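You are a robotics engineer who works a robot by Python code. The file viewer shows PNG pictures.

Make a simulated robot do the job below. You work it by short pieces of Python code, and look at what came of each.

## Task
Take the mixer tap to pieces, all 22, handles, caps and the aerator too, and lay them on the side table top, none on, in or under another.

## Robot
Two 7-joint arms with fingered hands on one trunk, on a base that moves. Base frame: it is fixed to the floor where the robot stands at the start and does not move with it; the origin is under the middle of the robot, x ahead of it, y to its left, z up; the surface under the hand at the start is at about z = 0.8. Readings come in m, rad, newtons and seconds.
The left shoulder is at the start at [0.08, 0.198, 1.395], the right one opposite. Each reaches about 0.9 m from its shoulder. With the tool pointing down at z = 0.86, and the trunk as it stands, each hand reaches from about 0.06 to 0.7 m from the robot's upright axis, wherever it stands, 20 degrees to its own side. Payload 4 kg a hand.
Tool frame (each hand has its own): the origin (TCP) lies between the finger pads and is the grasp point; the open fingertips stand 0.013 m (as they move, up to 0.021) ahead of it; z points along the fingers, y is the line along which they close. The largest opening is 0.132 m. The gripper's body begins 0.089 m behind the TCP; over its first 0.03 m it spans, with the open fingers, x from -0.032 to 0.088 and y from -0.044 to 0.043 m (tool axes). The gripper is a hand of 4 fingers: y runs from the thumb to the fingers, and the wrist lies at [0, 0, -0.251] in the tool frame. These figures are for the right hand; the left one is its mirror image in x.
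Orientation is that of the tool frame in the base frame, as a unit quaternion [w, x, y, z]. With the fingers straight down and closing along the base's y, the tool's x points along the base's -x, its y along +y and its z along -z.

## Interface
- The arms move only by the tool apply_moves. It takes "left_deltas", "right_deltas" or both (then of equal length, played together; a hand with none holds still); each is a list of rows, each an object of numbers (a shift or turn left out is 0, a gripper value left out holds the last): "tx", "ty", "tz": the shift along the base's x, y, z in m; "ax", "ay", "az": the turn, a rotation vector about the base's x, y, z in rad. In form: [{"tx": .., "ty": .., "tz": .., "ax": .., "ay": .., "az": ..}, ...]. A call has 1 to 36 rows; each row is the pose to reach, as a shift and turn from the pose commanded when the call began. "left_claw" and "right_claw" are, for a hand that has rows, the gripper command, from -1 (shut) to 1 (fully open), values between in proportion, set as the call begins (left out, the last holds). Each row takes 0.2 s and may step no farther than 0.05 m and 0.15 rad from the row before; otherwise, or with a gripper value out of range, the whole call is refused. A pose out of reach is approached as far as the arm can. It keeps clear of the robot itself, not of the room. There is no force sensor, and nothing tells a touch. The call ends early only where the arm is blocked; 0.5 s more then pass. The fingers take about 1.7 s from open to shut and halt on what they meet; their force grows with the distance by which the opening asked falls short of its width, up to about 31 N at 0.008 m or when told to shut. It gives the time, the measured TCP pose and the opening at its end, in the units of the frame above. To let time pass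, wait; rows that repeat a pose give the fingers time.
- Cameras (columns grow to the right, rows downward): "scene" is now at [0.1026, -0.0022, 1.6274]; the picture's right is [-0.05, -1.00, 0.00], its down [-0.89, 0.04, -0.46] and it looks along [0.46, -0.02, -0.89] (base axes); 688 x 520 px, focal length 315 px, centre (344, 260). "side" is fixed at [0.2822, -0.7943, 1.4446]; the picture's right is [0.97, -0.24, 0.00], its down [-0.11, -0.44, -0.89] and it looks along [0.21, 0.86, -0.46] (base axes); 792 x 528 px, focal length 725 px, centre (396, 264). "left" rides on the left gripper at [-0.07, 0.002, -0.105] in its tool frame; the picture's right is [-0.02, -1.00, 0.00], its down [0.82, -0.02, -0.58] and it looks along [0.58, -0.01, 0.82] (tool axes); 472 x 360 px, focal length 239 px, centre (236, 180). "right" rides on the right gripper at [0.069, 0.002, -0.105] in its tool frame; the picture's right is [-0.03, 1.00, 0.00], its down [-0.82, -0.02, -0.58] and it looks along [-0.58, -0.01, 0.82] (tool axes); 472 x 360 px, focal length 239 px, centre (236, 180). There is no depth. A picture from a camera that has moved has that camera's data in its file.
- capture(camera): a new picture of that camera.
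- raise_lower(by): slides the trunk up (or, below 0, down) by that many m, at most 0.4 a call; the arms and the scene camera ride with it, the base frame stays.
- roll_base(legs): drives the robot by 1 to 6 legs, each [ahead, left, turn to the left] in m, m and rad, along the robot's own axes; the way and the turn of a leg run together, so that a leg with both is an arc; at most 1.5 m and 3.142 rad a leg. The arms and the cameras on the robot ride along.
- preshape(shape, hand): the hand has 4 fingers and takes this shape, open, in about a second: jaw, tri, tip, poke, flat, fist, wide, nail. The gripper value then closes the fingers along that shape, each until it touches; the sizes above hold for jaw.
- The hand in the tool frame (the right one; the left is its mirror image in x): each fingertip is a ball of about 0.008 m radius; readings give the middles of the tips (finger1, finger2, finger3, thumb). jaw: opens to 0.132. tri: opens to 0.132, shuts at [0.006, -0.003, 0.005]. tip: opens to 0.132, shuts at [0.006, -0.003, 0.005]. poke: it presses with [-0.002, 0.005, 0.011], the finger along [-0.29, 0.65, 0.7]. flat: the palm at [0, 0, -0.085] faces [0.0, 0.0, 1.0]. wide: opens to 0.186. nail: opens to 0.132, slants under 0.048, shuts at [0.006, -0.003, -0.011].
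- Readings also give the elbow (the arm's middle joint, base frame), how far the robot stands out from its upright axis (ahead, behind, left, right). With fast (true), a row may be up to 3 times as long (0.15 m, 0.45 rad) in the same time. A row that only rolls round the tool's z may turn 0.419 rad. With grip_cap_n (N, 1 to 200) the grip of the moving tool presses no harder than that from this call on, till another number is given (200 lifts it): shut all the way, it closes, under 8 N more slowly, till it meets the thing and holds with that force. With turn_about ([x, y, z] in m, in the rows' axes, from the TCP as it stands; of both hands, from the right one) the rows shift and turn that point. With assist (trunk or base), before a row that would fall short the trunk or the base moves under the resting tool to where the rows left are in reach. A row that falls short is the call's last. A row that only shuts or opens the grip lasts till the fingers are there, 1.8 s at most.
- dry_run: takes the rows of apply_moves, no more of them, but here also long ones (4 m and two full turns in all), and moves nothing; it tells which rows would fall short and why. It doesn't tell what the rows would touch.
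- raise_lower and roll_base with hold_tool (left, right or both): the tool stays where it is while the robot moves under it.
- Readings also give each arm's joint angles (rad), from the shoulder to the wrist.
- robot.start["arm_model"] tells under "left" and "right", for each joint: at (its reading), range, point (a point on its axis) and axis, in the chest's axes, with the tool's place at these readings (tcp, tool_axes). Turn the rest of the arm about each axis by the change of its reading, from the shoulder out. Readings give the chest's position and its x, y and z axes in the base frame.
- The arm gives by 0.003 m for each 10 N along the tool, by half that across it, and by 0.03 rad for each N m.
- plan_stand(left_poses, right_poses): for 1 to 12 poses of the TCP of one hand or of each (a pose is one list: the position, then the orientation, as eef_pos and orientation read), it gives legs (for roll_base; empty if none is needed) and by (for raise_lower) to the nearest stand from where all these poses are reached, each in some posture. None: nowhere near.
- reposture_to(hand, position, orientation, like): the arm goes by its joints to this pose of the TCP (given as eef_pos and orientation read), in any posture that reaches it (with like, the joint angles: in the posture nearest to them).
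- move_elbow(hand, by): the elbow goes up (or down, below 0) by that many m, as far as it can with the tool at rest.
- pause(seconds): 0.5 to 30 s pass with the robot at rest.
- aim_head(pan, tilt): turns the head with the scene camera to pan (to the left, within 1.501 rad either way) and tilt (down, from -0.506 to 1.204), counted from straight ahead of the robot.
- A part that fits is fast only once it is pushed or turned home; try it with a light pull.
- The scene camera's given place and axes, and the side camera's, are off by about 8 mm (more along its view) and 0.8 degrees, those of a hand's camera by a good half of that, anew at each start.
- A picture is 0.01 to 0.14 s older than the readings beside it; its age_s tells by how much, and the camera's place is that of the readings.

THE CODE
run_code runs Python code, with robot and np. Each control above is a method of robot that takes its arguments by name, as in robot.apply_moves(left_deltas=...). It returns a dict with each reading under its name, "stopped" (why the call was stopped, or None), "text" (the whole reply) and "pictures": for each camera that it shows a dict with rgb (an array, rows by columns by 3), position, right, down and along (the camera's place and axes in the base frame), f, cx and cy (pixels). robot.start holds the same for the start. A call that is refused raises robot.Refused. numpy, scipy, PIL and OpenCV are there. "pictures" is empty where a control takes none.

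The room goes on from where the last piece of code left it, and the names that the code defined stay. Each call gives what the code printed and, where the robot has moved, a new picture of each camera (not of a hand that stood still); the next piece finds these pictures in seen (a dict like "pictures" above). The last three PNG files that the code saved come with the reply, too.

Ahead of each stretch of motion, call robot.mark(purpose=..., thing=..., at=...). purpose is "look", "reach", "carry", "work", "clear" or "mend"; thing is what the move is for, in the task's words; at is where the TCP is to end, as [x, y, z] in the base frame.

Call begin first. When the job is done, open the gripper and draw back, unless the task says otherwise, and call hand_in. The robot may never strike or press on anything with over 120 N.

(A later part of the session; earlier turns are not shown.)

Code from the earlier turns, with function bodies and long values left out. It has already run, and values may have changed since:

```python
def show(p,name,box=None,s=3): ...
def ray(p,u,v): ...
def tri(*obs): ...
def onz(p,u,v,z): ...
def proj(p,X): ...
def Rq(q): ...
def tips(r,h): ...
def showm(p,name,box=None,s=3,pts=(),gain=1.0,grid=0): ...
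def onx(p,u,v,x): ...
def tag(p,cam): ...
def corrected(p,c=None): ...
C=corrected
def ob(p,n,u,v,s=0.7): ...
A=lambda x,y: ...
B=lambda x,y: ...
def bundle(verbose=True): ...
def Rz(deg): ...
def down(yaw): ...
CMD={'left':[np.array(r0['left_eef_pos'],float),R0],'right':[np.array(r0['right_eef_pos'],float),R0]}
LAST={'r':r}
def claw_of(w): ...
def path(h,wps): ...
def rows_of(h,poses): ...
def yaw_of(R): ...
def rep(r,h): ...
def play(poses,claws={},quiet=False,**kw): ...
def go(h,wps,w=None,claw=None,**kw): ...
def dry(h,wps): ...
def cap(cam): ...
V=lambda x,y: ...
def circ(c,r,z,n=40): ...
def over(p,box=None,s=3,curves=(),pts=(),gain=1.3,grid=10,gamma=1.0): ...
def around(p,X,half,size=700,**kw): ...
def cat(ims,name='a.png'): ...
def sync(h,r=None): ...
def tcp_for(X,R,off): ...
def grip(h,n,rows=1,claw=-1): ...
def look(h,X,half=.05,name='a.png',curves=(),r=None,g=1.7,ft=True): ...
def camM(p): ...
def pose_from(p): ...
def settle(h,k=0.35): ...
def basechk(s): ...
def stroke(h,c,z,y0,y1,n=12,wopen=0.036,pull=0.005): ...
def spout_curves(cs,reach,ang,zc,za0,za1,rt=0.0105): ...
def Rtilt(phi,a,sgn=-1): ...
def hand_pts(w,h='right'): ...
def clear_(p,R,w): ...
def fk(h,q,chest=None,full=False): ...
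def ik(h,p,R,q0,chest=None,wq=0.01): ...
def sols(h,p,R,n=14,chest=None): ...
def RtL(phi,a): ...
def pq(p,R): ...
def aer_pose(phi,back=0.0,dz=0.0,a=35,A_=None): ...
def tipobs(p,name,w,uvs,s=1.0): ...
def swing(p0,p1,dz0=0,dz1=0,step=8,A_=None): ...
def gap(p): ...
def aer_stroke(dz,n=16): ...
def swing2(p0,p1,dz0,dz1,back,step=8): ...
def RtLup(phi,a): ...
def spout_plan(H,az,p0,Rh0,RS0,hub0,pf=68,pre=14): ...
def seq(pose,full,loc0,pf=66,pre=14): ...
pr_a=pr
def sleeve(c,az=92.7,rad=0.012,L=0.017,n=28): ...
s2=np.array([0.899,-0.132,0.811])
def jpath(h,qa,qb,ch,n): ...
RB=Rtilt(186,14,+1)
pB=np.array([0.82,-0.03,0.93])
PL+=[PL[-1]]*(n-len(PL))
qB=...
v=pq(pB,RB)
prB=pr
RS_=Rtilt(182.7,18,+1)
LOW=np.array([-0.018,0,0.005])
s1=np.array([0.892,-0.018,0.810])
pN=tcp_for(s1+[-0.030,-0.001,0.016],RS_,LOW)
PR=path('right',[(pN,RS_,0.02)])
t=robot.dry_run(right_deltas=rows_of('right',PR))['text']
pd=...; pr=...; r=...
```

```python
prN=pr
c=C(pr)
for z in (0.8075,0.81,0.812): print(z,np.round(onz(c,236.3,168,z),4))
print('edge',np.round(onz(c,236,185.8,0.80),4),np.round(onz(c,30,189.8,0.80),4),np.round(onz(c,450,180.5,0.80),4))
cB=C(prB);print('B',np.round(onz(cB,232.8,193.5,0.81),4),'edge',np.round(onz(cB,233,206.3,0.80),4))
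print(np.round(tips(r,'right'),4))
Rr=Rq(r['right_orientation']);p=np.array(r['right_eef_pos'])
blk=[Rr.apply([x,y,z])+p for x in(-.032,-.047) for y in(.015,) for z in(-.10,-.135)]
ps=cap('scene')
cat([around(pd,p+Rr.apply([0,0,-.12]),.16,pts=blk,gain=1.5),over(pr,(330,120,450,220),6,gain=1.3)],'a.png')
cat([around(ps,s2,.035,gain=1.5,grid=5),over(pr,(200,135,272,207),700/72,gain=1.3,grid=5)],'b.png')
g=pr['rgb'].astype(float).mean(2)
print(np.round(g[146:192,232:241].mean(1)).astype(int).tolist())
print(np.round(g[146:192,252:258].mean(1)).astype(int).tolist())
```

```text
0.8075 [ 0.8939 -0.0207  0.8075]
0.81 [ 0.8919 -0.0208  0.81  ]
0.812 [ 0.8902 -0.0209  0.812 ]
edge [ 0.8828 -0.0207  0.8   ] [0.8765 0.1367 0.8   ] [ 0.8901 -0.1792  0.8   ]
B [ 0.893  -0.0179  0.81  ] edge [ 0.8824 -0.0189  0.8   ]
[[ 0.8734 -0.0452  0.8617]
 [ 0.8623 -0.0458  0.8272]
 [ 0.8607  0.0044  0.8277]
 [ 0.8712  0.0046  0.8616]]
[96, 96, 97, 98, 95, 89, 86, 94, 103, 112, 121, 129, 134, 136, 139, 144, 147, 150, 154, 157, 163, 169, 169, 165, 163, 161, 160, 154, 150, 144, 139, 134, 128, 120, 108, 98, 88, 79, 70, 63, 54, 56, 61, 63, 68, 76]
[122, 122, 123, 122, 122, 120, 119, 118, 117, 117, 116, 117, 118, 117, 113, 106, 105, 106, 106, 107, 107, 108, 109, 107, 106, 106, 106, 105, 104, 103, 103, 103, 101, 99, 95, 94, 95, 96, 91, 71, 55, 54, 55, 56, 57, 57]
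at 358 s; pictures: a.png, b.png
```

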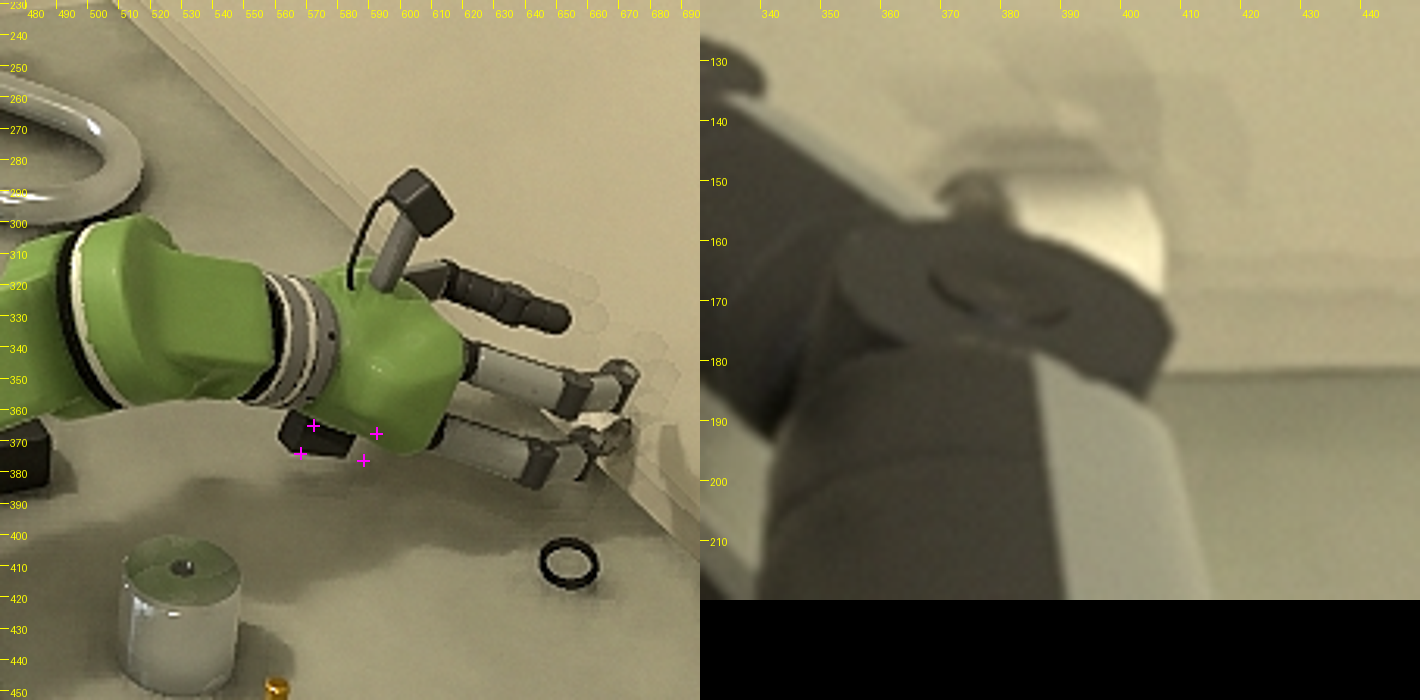

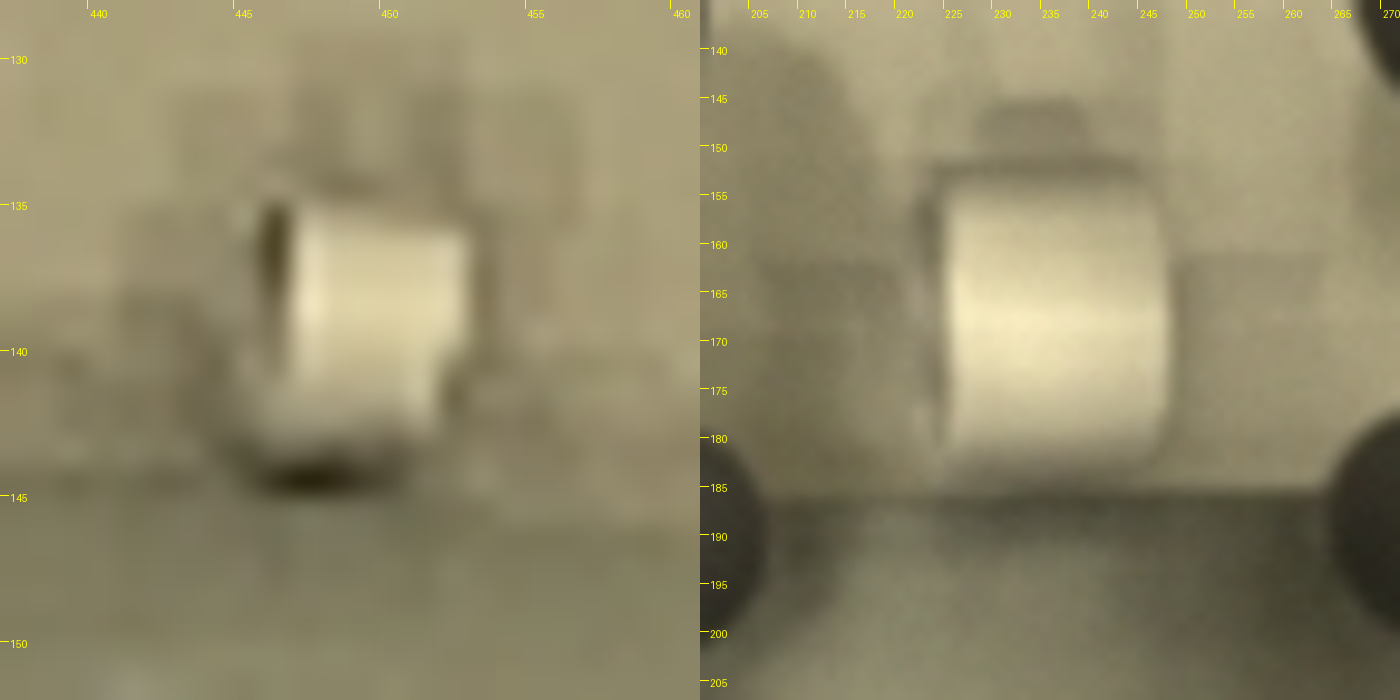

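```python
RS_=Rtilt(182.5,15,+1)
s1=np.array([0.8915,-0.0200,0.810])
b1=s1+[-0.008,-0.0003,0.001]
pN=tcp_for(b1+[-0.006,0,0.0],RS_,LOW)
PR=path('right',[(pN+[-0.002,0,0.004],RS_,0.008),(pN,RS_,0.003)])
t=robot.dry_run(right_deltas=rows_of('right',PR)+rows_of('right',[(pN+[0.008,0,0],RS_)]))['text'];print(t)
if t.startswith('every'):
    r=play({'right':PR});print(r['right_joint angles'],r['right_elbow'],r['chest position'])
    pr=cap('right');pd=cap('side');print(np.round(tips(r,'right'),4))
    cat([around(pr,s1,.04,curves=sleeve(s1,rad=.0125),pts=tips(r,'right')),around(pd,s1+[-.01,0,.01],.055,curves=sleeve(s1,rad=.0125),pts=tips(r,'right'),gain=1.5)],'a.png')
```

```text
every row is in reach
right fingertips at the last pose, as now bent (base frame): [[0.895, -0.046, 0.847], [0.885, -0.047, 0.812], [0.883, 0.003, 0.812], [0.892, 0.004, 0.847]]
t359.0 right pos [ 0.8761 -0.0217  0.8296] err(mm) [-1.2 -1.4 -0.1] rot err(deg) [ 0.1 -0.3  0. ] yaw -177.8 w 0.034 j7 2.738 stop None
[-0.284, 0.862, 0.014, 0.578, -0.96, -0.319, 2.738] [0.3443, -0.1146, 0.9685] [-0.0016, 0.0015, 1.1553]
[[ 0.8864 -0.0464  0.8459]
 [ 0.8773 -0.047   0.8107]
 [ 0.8756  0.0032  0.8112]
 [ 0.8842  0.0035  0.8456]]
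at 359 s; pictures: scene, right, side, a.png
```

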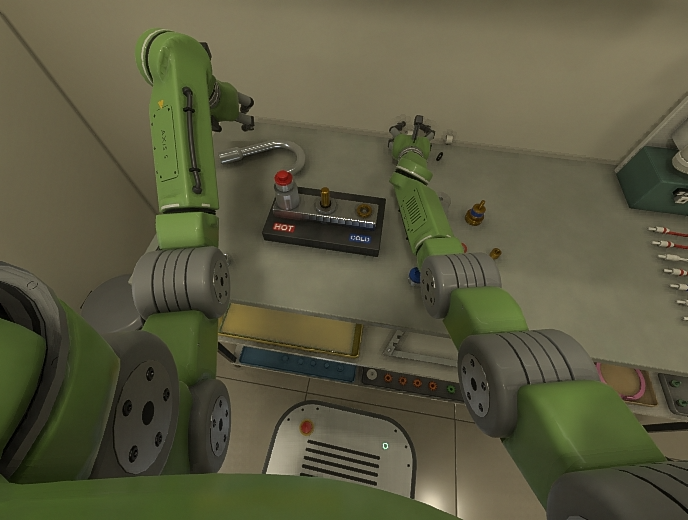

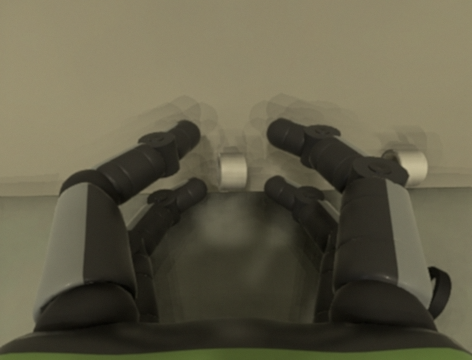

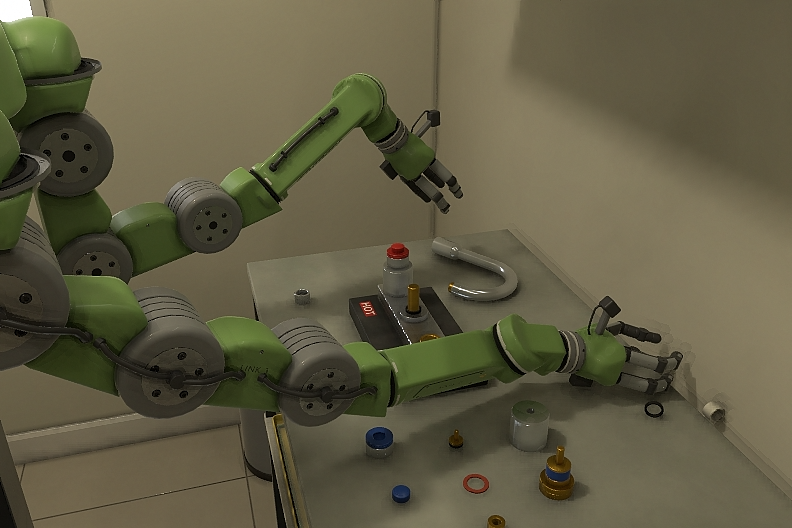

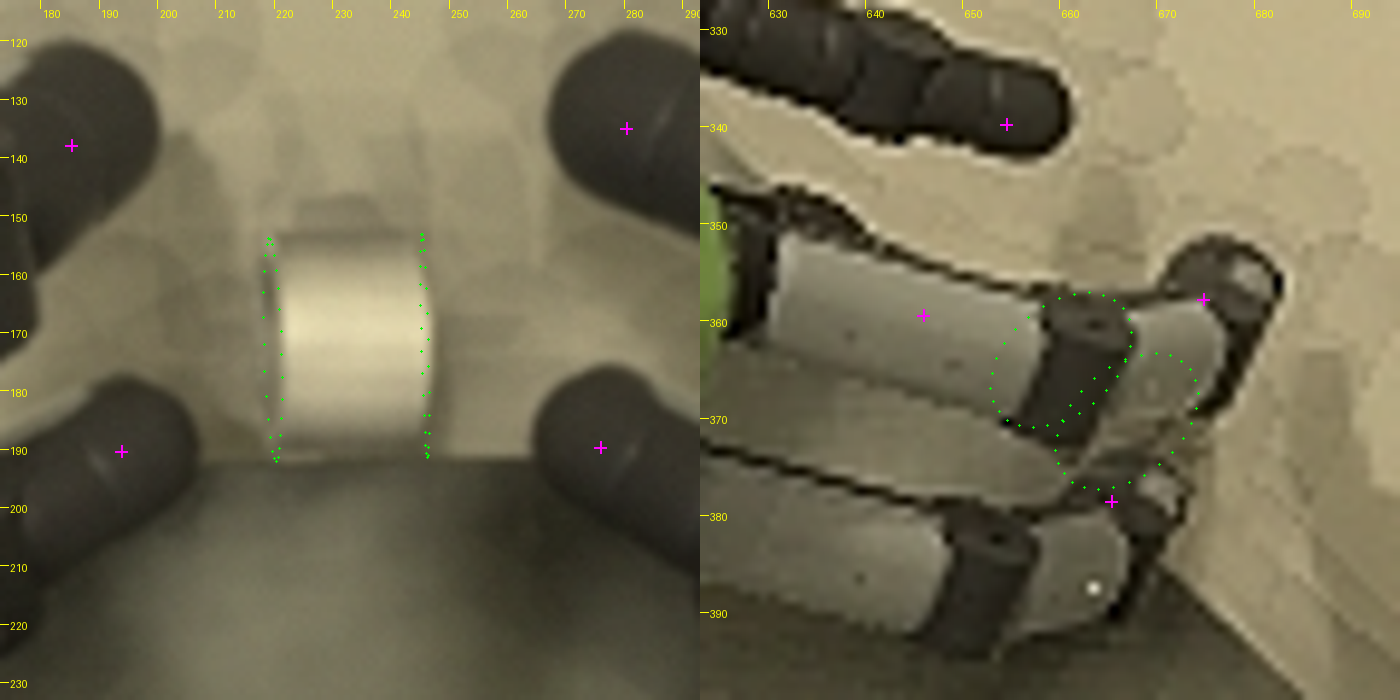

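```python
p=CMD['right'][0].copy()
r=go('right',[(p+[0.007,0.0018,0.0004],None,0.0025)]);print(r['right_joint angles'],r['chest position'])
pr=cap('right');pd=cap('side');print(np.round(tips(r,'right'),4))
cat([around(pr,s1,.04,curves=sleeve(s1,rad=.0125),pts=tips(r,'right')),around(pd,s1+[-.01,0,.01],.055,curves=sleeve(s1,rad=.0125),pts=tips(r,'right'),gain=1.5)],'a.png')
```

```text
t360.0 right pos [ 0.8768 -0.0195  0.8286] err(mm) [-7.5 -1.  -1.5] rot err(deg) [ 0.1 -0.9 -0.4] yaw -178.3 w 0.0354 j7 2.896 stop None
[-0.288, 0.955, -0.117, 0.576, -1.117, -0.304, 2.896] [-0.0053, -0.0006, 1.1559]
[[ 0.8869 -0.0453  0.8452]
 [ 0.878  -0.0448  0.8097]
 [ 0.8767  0.0054  0.8102]
 [ 0.8849  0.0048  0.8448]]
at 360 s; pictures: scene, side, a.png
```

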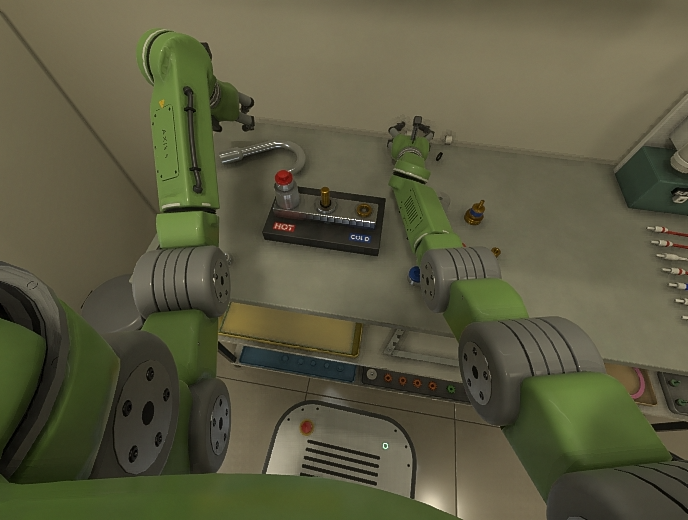

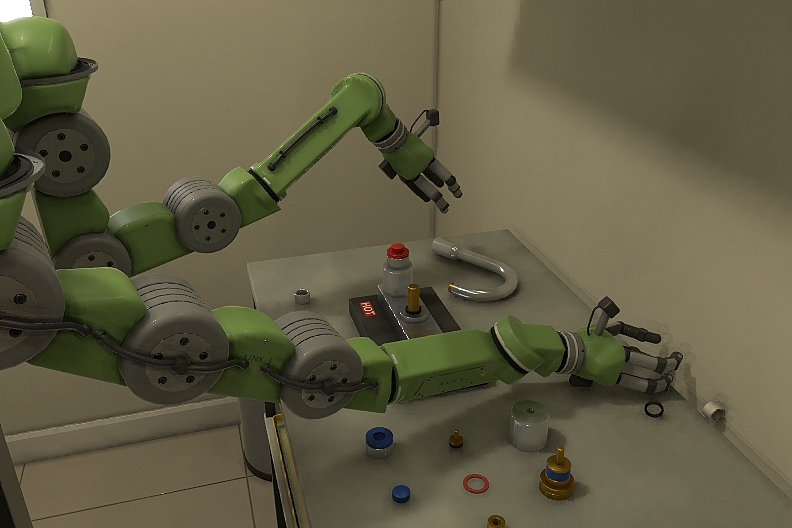

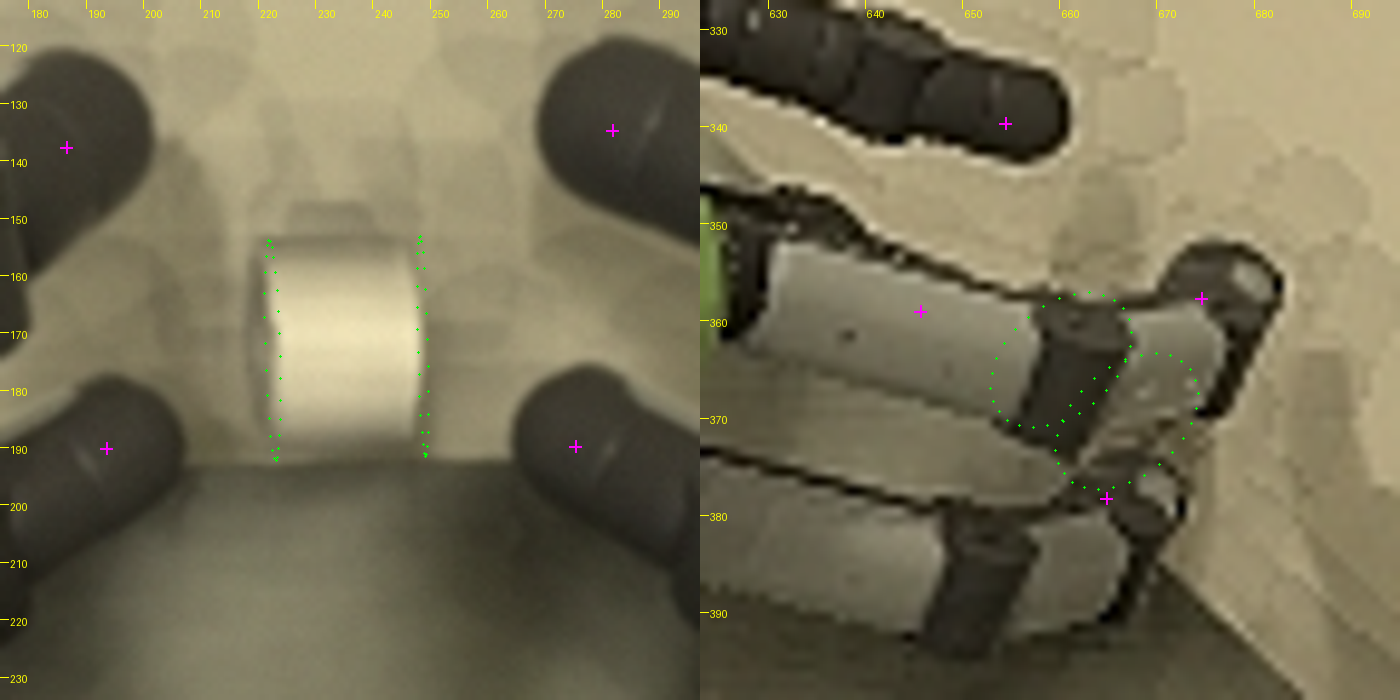

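```python
p=CMD['right'][0].copy()
r=go('right',[(p+[-0.011,0,0],None,0.004)],w=0.0235);print(r['chest position'],r['right_fingertips'])
r=go('right',[(p+[-0.006,0,0],None,0.0017)]);print(r['right_joint angles'],r['chest position'],r['right_fingertips'])
pr=cap('right');pd=cap('side');print(np.round(tips(r,'right'),4))
cat([around(pr,s1,.04,curves=sleeve(s1,rad=.0125),pts=tips(r,'right')),around(pd,s1+[-.01,0,.01],.055,curves=sleeve(s1,rad=.0125),pts=tips(r,'right'),gain=1.5)],'a.png')
```

```text
t361.3 right pos [ 0.8729 -0.0191  0.8311] err(mm) [-0.4 -0.6  1. ] rot err(deg) [ 0.  -0.2  0.1] yaw -177.4 w 0.0239 j7 2.669 stop None
[-0.0019, 0.0015, 1.1558] [[0.0179, 0.0203, 0.0052], [-0.0183, 0.0187, 0.0049], [-0.0179, -0.0198, 0.0054], [0.0188, -0.0201, 0.005]]
t362.1 right pos [ 0.8765 -0.0207  0.8299] err(mm) [-1.8 -2.2 -0.2] rot err(deg) [-0.  -0.2 -0.2] yaw -177.6 w 0.0238 j7 2.728 stop None
[-0.286, 0.869, -0.003, 0.59, -0.948, -0.325, 2.728] [-0.0023, 0.0015, 1.1545] [[0.0178, 0.0188, 0.0055], [-0.0179, 0.0197, 0.0047], [-0.0179, -0.0192, 0.0048], [0.0188, -0.0201, 0.005]]
[[ 0.8871 -0.0391  0.8457]
 [ 0.8773 -0.0404  0.8114]
 [ 0.8758 -0.0015  0.8114]
 [ 0.8853 -0.0002  0.8468]]
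at 362 s; pictures: scene, right, side, a.png
```

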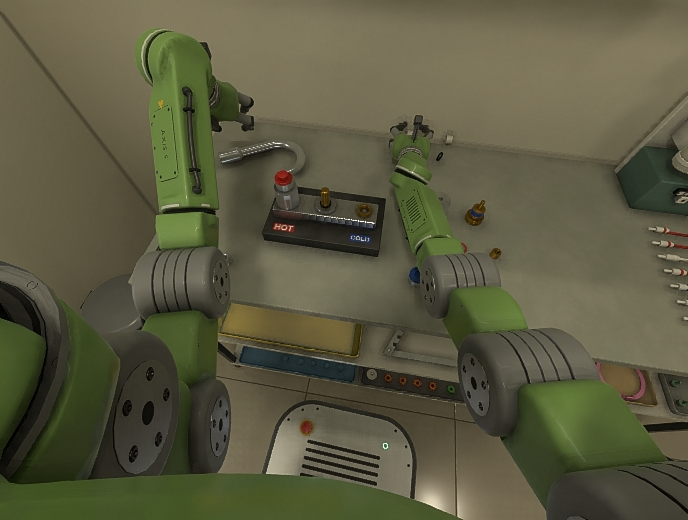

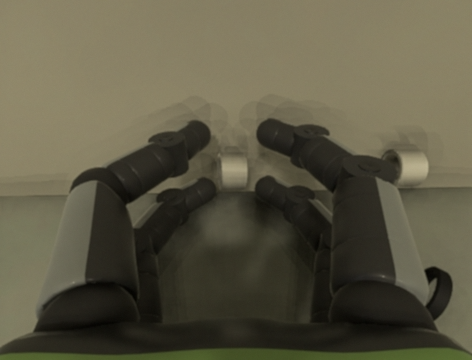

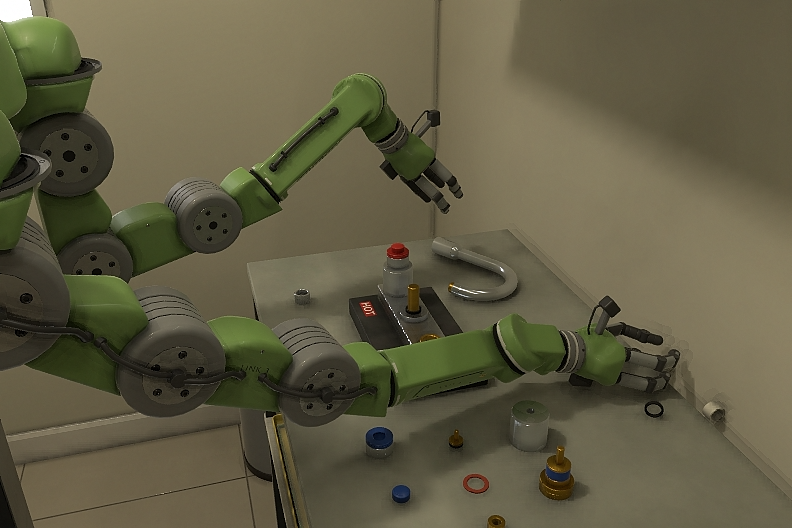

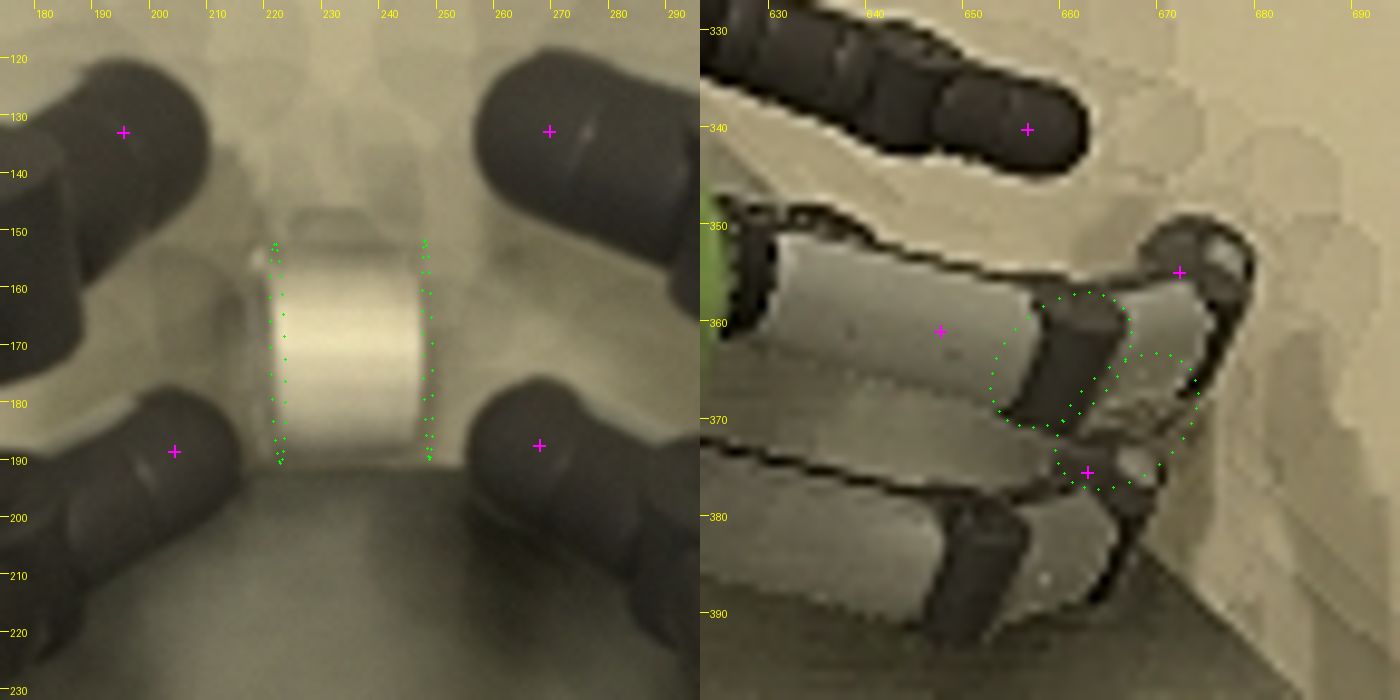

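```python
r=grip('right',4)
pr=cap('right');pd=cap('side');print(np.round(tips(r,'right'),4))
cat([around(pr,s1,.04,curves=sleeve(s1,rad=.0125),pts=tips(r,'right')),around(pd,s1+[-.01,0,.01],.055,curves=sleeve(s1,rad=.0125),pts=tips(r,'right'),gain=1.5)],'a.png')
```

```text
t362.8 right pos [ 0.8766 -0.0202  0.8304] err(mm) [-1.7 -1.7  0.3] rot err(deg) [ 0.  -0.4 -0. ] yaw -177.5 w 0.0111 j7 2.726 stop None
[[0.0177, 0.0148, 0.0045], [-0.018, 0.014, 0.0057], [-0.0182, -0.014, 0.0056], [0.0177, -0.0138, 0.0049]]
[[ 0.8861 -0.0346  0.8464]
 [ 0.8782 -0.0341  0.8115]
 [ 0.8768 -0.0062  0.8114]
 [ 0.8852 -0.006   0.8463]]
at 363 s; pictures: scene, right, side, a.png
```

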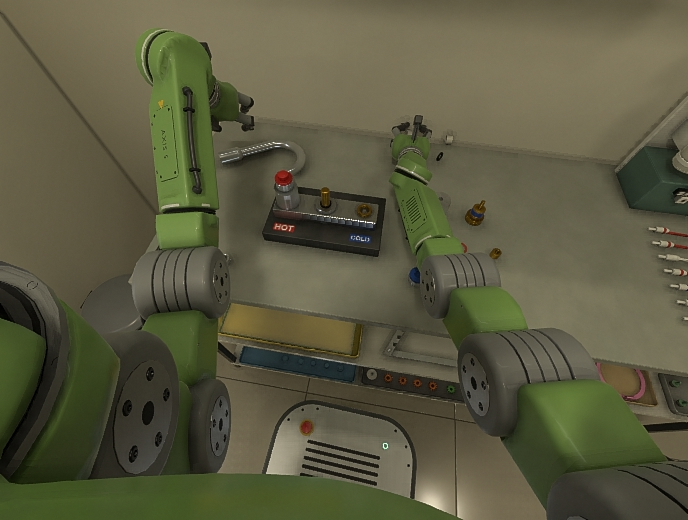

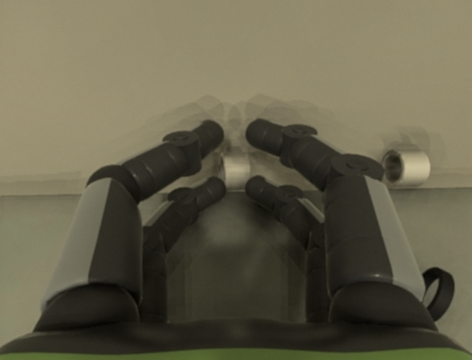

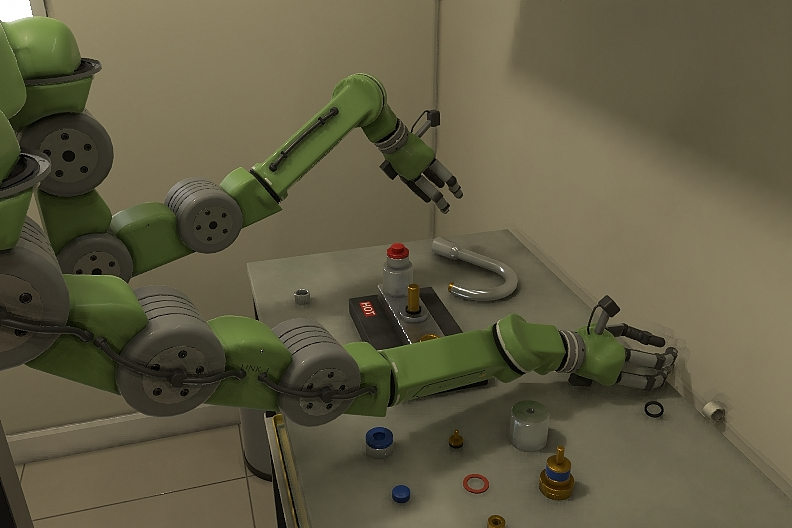

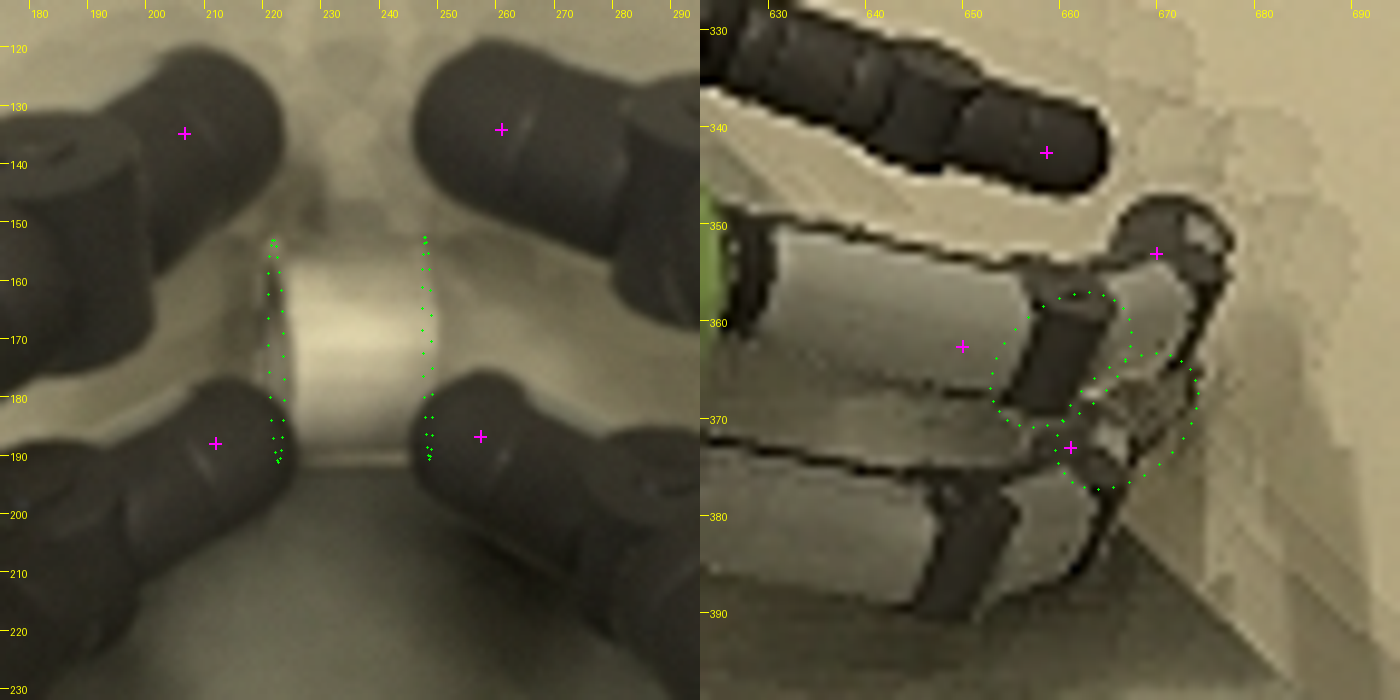

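```python
p=CMD['right'][0].copy()
r=go('right',[(p+[-0.012,0,0.005],None,0.003)]);print(r['right_fingertips'])
pr=cap('right');pd=cap('side');print(np.round(tips(r,'right'),4))
cat([around(pr,s1,.04,curves=sleeve(s1,rad=.0125),pts=tips(r,'right')),around(pd,s1+[-.01,0,.01],.055,curves=sleeve(s1,rad=.0125),pts=tips(r,'right'),gain=1.5)],'a.png')
```

```text
t364.4 right pos [ 0.8658 -0.0202  0.8365] err(mm) [-0.5 -1.7  1.4] rot err(deg) [ 0.1 -0.2 -0.1] yaw -177.9 w 0.0 j7 2.571 stop None
[[0.018, 0.0066, 0.0045], [-0.0182, 0.0067, 0.0029], [-0.0176, -0.007, 0.0028], [0.0188, -0.0052, 0.0049]]
[[ 0.875  -0.0264  0.8527]
 [ 0.8642 -0.027   0.8182]
 [ 0.8637 -0.0133  0.8188]
 [ 0.8751 -0.0146  0.8534]]
at 364 s; pictures: scene, right, side, a.png
```

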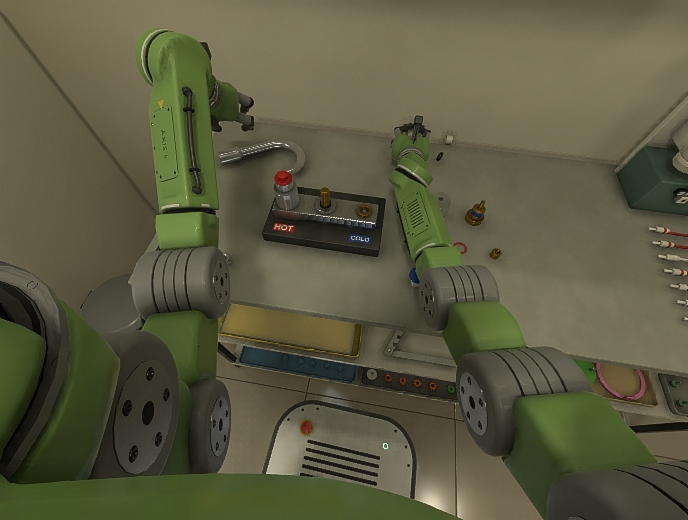

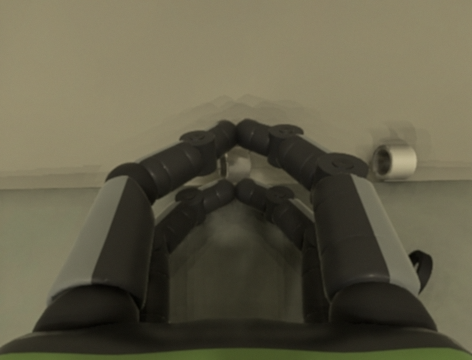

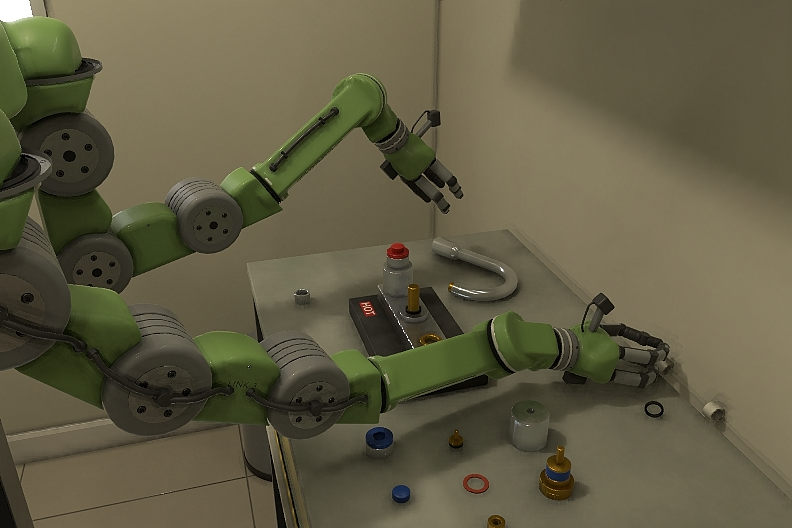

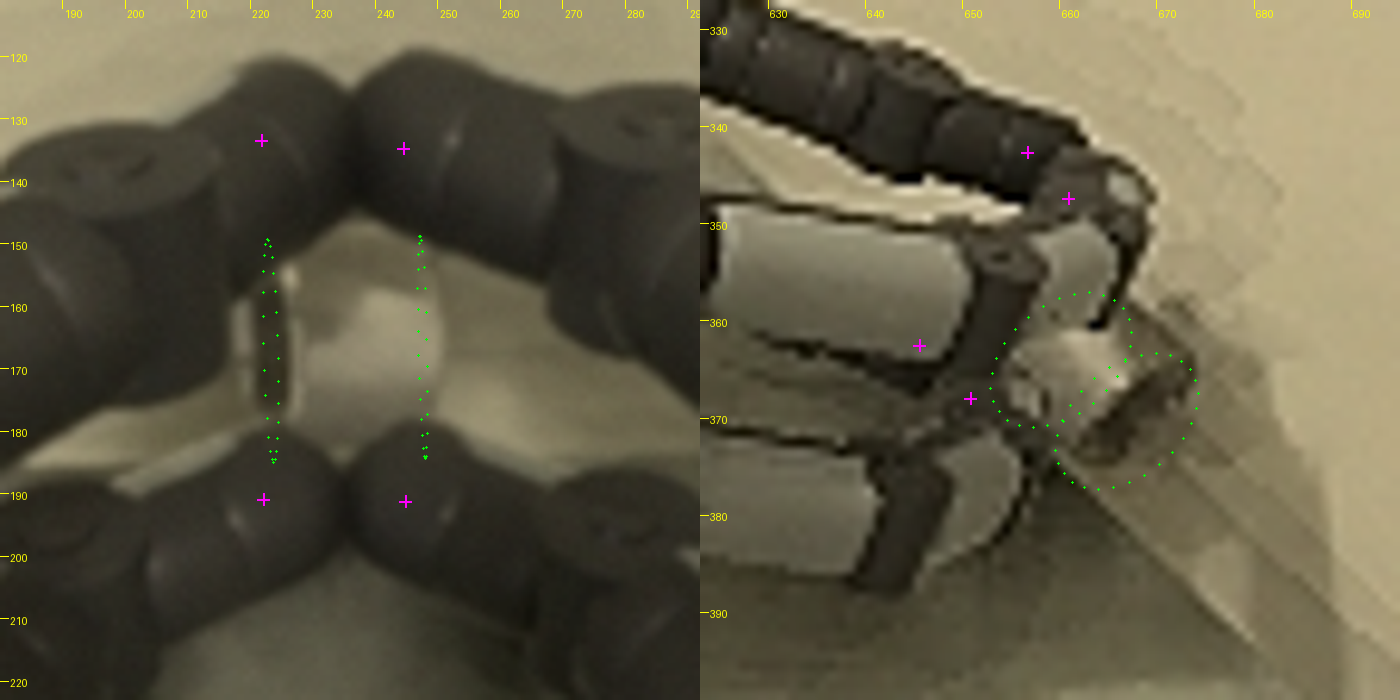

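```python
prs=[cap('right') for i in range(4)]
pm=dict(prs[0]);pm['rgb']=np.mean([p_['rgb'].astype(float) for p_ in prs],0).astype(np.uint8)
pds=[cap('side') for i in range(4)]
pdm=dict(pds[0]);pdm['rgb']=np.mean([p_['rgb'].astype(float) for p_ in pds],0).astype(np.uint8)
cat([over(pm,(350,110,440,200),8,gain=1.5,grid=5),over(pdm,(690,385,740,435),14.4,gain=1.6,grid=5)],'a.png')
cat([over(pm,(150,70,320,240),4.2,gain=1.6,grid=10),over(pdm,(635,320,705,390),10.2,gain=1.6,grid=5)],'b.png')
```

```text
at 364 s; pictures: a.png, b.png
```

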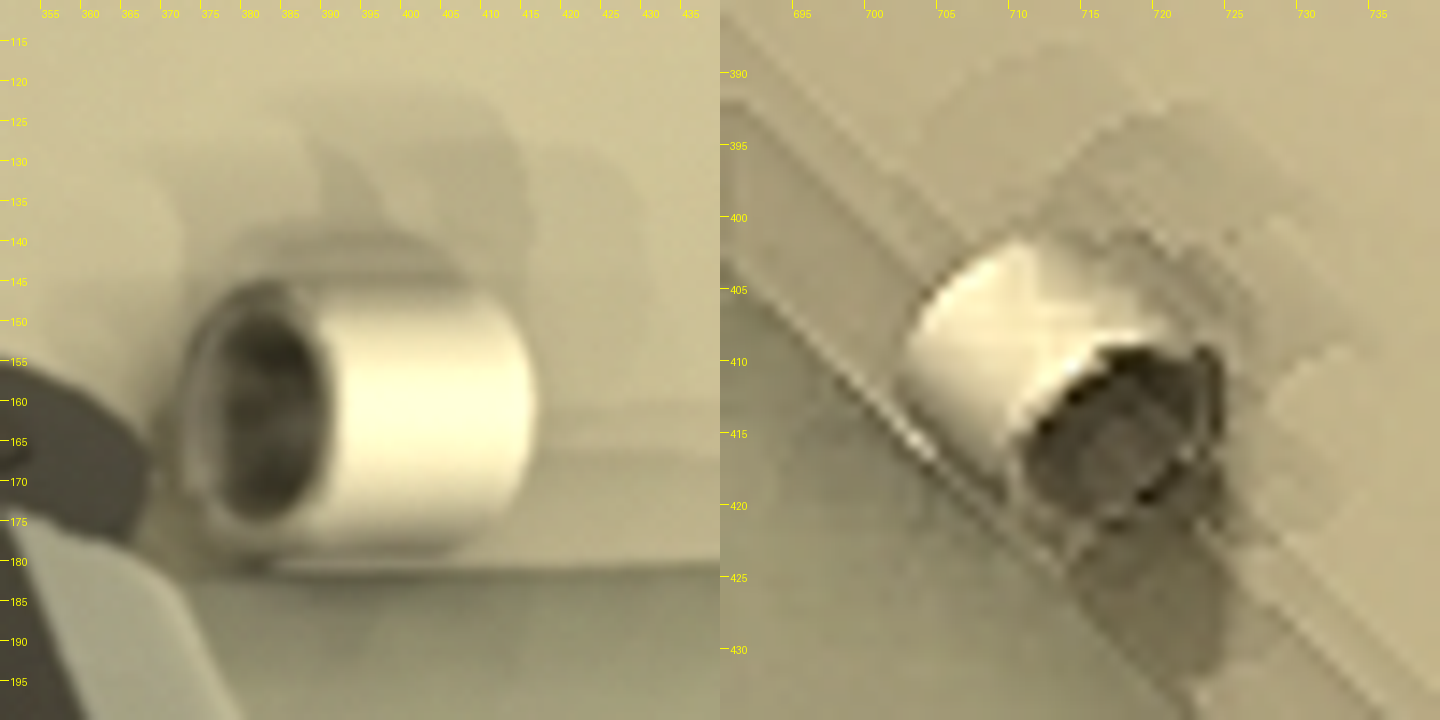

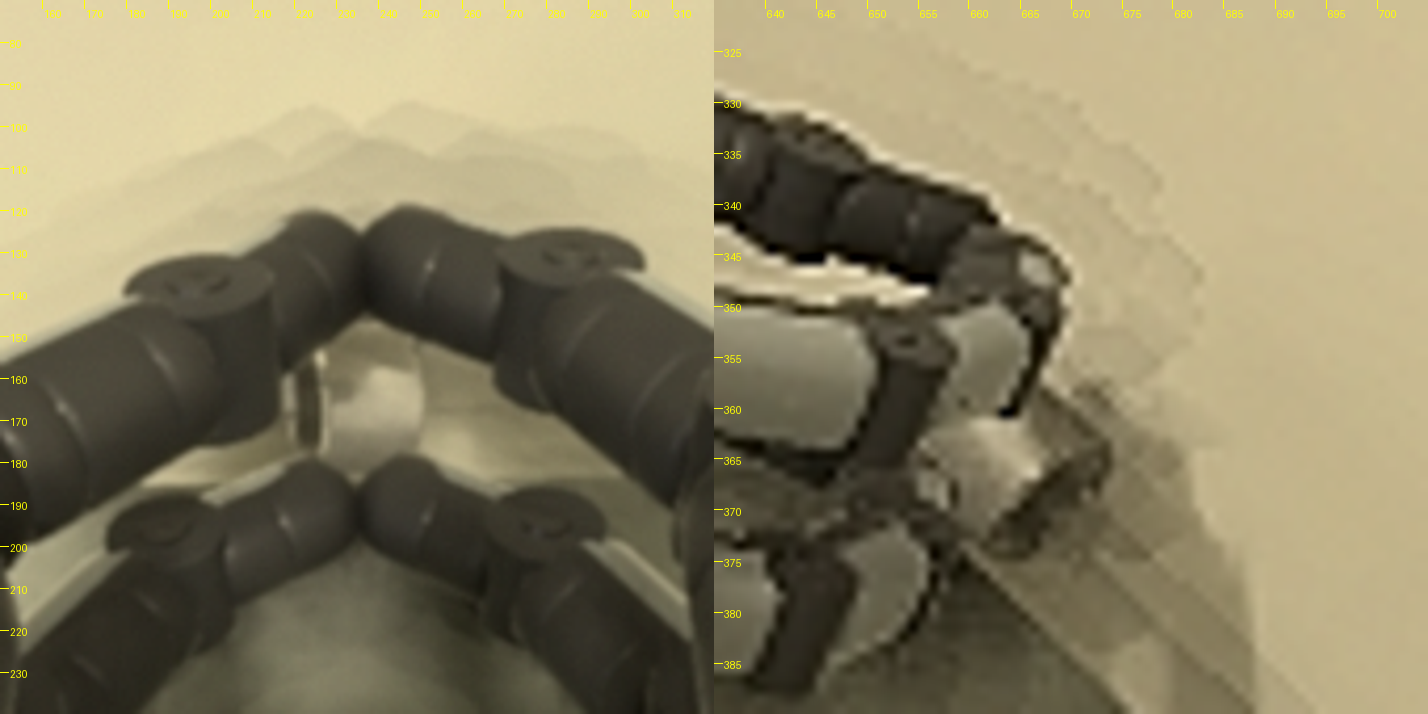

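```python
def R_(p,u,v): return (C(p),u,v)
print(tri(R_(pm,394.3,162),R_(pdm,713.6,411.7)))
print(tri(R_(pm,394.3,162),R_(pr_a,60.8,110.5)))
print(tri(R_(pdm,713.6,411.7),R_(pr_a,60.8,110.5)))
print('left end',tri(R_(pm,382.5,162),R_(pdm,709.7,408.2)))
for z in (.806,.81,.814): print(np.round(onz(C(pm),394.3,162,z),4),np.round(onz(C(pdm),713.6,411.7,z),4))
print('edge hand',np.round(onz(C(pm),420,181,.8),4),'side',np.round(onz(C(pdm),723,434.5,.8),4),np.round(onz(C(pdm),690,404,.8),4))
ps=cap('scene')
over(pdm,(400,0,560,270),4,gain=1.5,grid=10).save('a.png')
over(ps,(0,0,688,260),2,gain=1.5,grid=20).save('b.png')
print(robot.start.get('text','')[:1500])
```

```text
(array([ 0.8985, -0.1312,  0.8104]), [0.0008, 0.0008])
(array([ 0.896 , -0.1291,  0.8131]), [0.0009, 0.0009])
(array([ 0.9101, -0.1194,  0.8006]), [0.001, 0.001])
left end (array([ 0.8982, -0.123 ,  0.8103]), [0.0006, 0.0006])
[ 0.9016 -0.1344  0.806 ] [ 0.9037 -0.1261  0.806 ]
[ 0.8978 -0.131   0.81  ] [ 0.8999 -0.1303  0.81  ]
[ 0.8939 -0.1277  0.814 ] [ 0.896  -0.1344  0.814 ]
edge hand [ 0.8891 -0.1502  0.8   ] side [ 0.8921 -0.1649  0.8   ] [ 0.8875 -0.0967  0.8   ]
t: 0.0
left_eef_pos: [0.4016, 0.3435, 0.9863]
left_orientation: [0.0, 0.0, 1.0, 0.0]
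left_gripper_width: 0.132
left_shape: jaw
left_fingertips: [[-0.0175, 0.0748, 0.0046], [0.0181, 0.0739, 0.0051], [0.0179, -0.0739, 0.0056], [-0.0178, -0.0743, 0.0049]]
left_joint angles: [0.426, -0.538, 1.286, 1.225, 1.059, -2.595, 2.204]
left_elbow: [0.1308, 0.22, 1.1525]
right_eef_pos: [0.6323, -0.0708, 1.0605]
right_orientation: [0.0, -0.001, 1.0, 0.001]
right_gripper_width: 0.1319
right_shape: jaw
right_fingertips: [[0.0181, 0.0744, 0.0046], [-0.0185, 0.0749, 0.0052], [-0.0188, -0.0743, 0.0051], [0.0181, -0.074, 0.0053]]
right_joint angles: [-0.225, 0.934, -0.169, 1.299, 1.836, 2.871, 0.49]
right_elbow: [0.349, -0.1379, 1.1968]
trunk travel left (down, up): [-0.805, 0.035]
robot x, y, heading: [0.0028, 0.0007, 0.003]
stands out: [0.692, 0.275, 0.426, 0.278]
chest position: [0.0035, 0.0015, 1.3942]
chest axes: [[1.0, 0.0, -0.0025], [0.0, 1.0, -0.0007], [0.0025, 0.0007, 1.0]]
head pan, tilt: [-0.049, 1.091]
at 364 s; pictures: a.png, b.png
```

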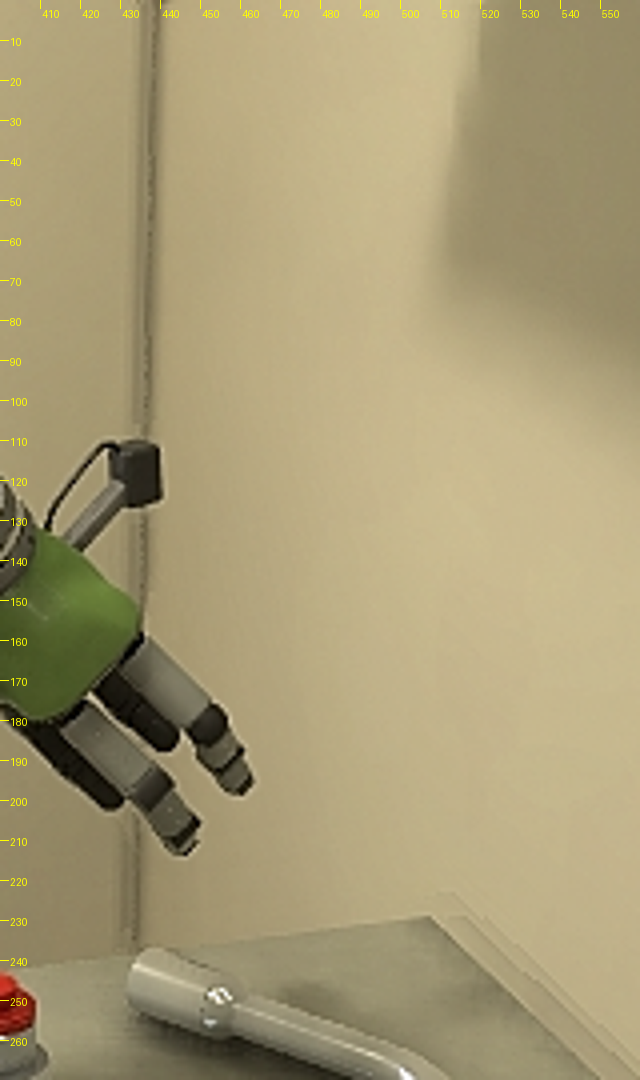

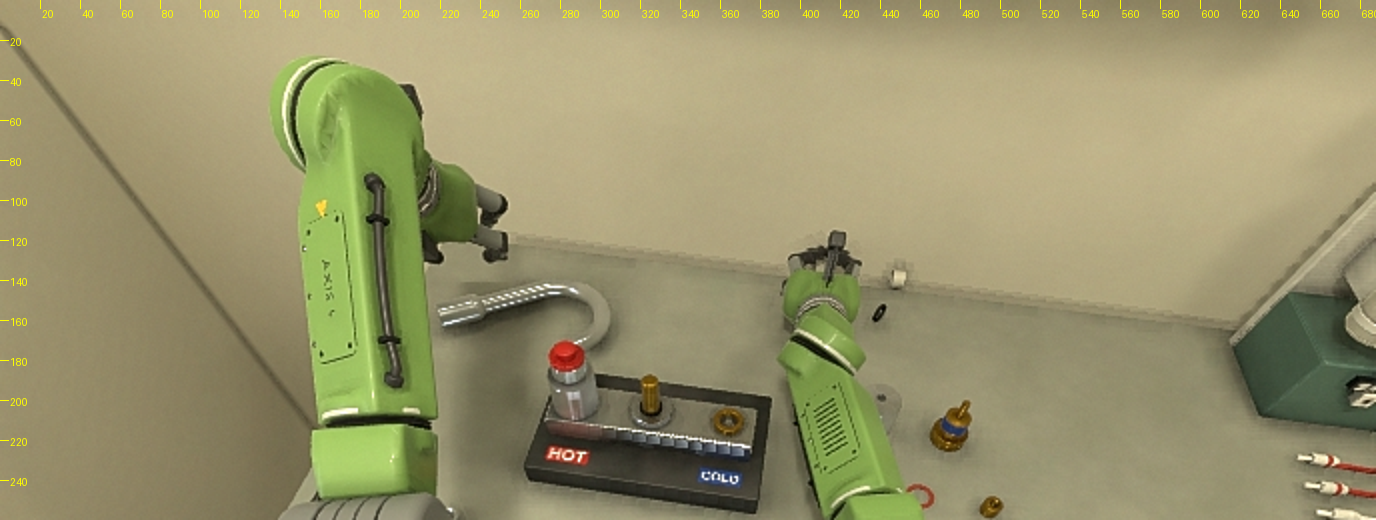

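```python
p=CMD['right'][0].copy()
robot.mark(purpose='mend',thing='spout sleeve that strayed to the wall',at=[0.88,-0.02,0.83])
r=go('right',[(p+[-0.010,0.0,0.028],None,0.015)],quiet=True)
r=robot.preshape(shape='nail',hand='right');LAST['r']=r
print(r['right_fingertips'],r['right_gripper_width'])
r=go('right',[(CMD['right'][0]+[0.0,0.0,-0.012],None,0.0015)],w=0.028)
print(r['right_fingertips'],r['right_gripper_width'])
pr=cap('right');pd=cap('side')
cat([over(pr,(120,70,350,300),3,gain=1.5,pts=tips(r,'right')),around(pd,s1+[-.03,0,.02],.07,pts=tips(r,'right'),gain=1.5)],'a.png')
```

```text
[[0.0174, 0.0693, 0.0078], [-0.0178, 0.0704, 0.0072], [-0.0182, -0.0701, 0.0071], [0.0181, -0.0709, 0.007]] 0.1249
t368.4 right pos [ 0.8546 -0.0188  0.8518] err(mm) [-1.7 -0.3  0.7] rot err(deg) [ 0.  -0.2 -0. ] yaw -177.5 w 0.0303 j7 2.44 stop None
[[0.0182, 0.0212, -0.0113], [-0.0181, 0.0211, -0.0117], [-0.0177, -0.0209, -0.0108], [0.0181, -0.0249, -0.011]] 0.0303
at 368 s; pictures: scene, right, side, a.png
```

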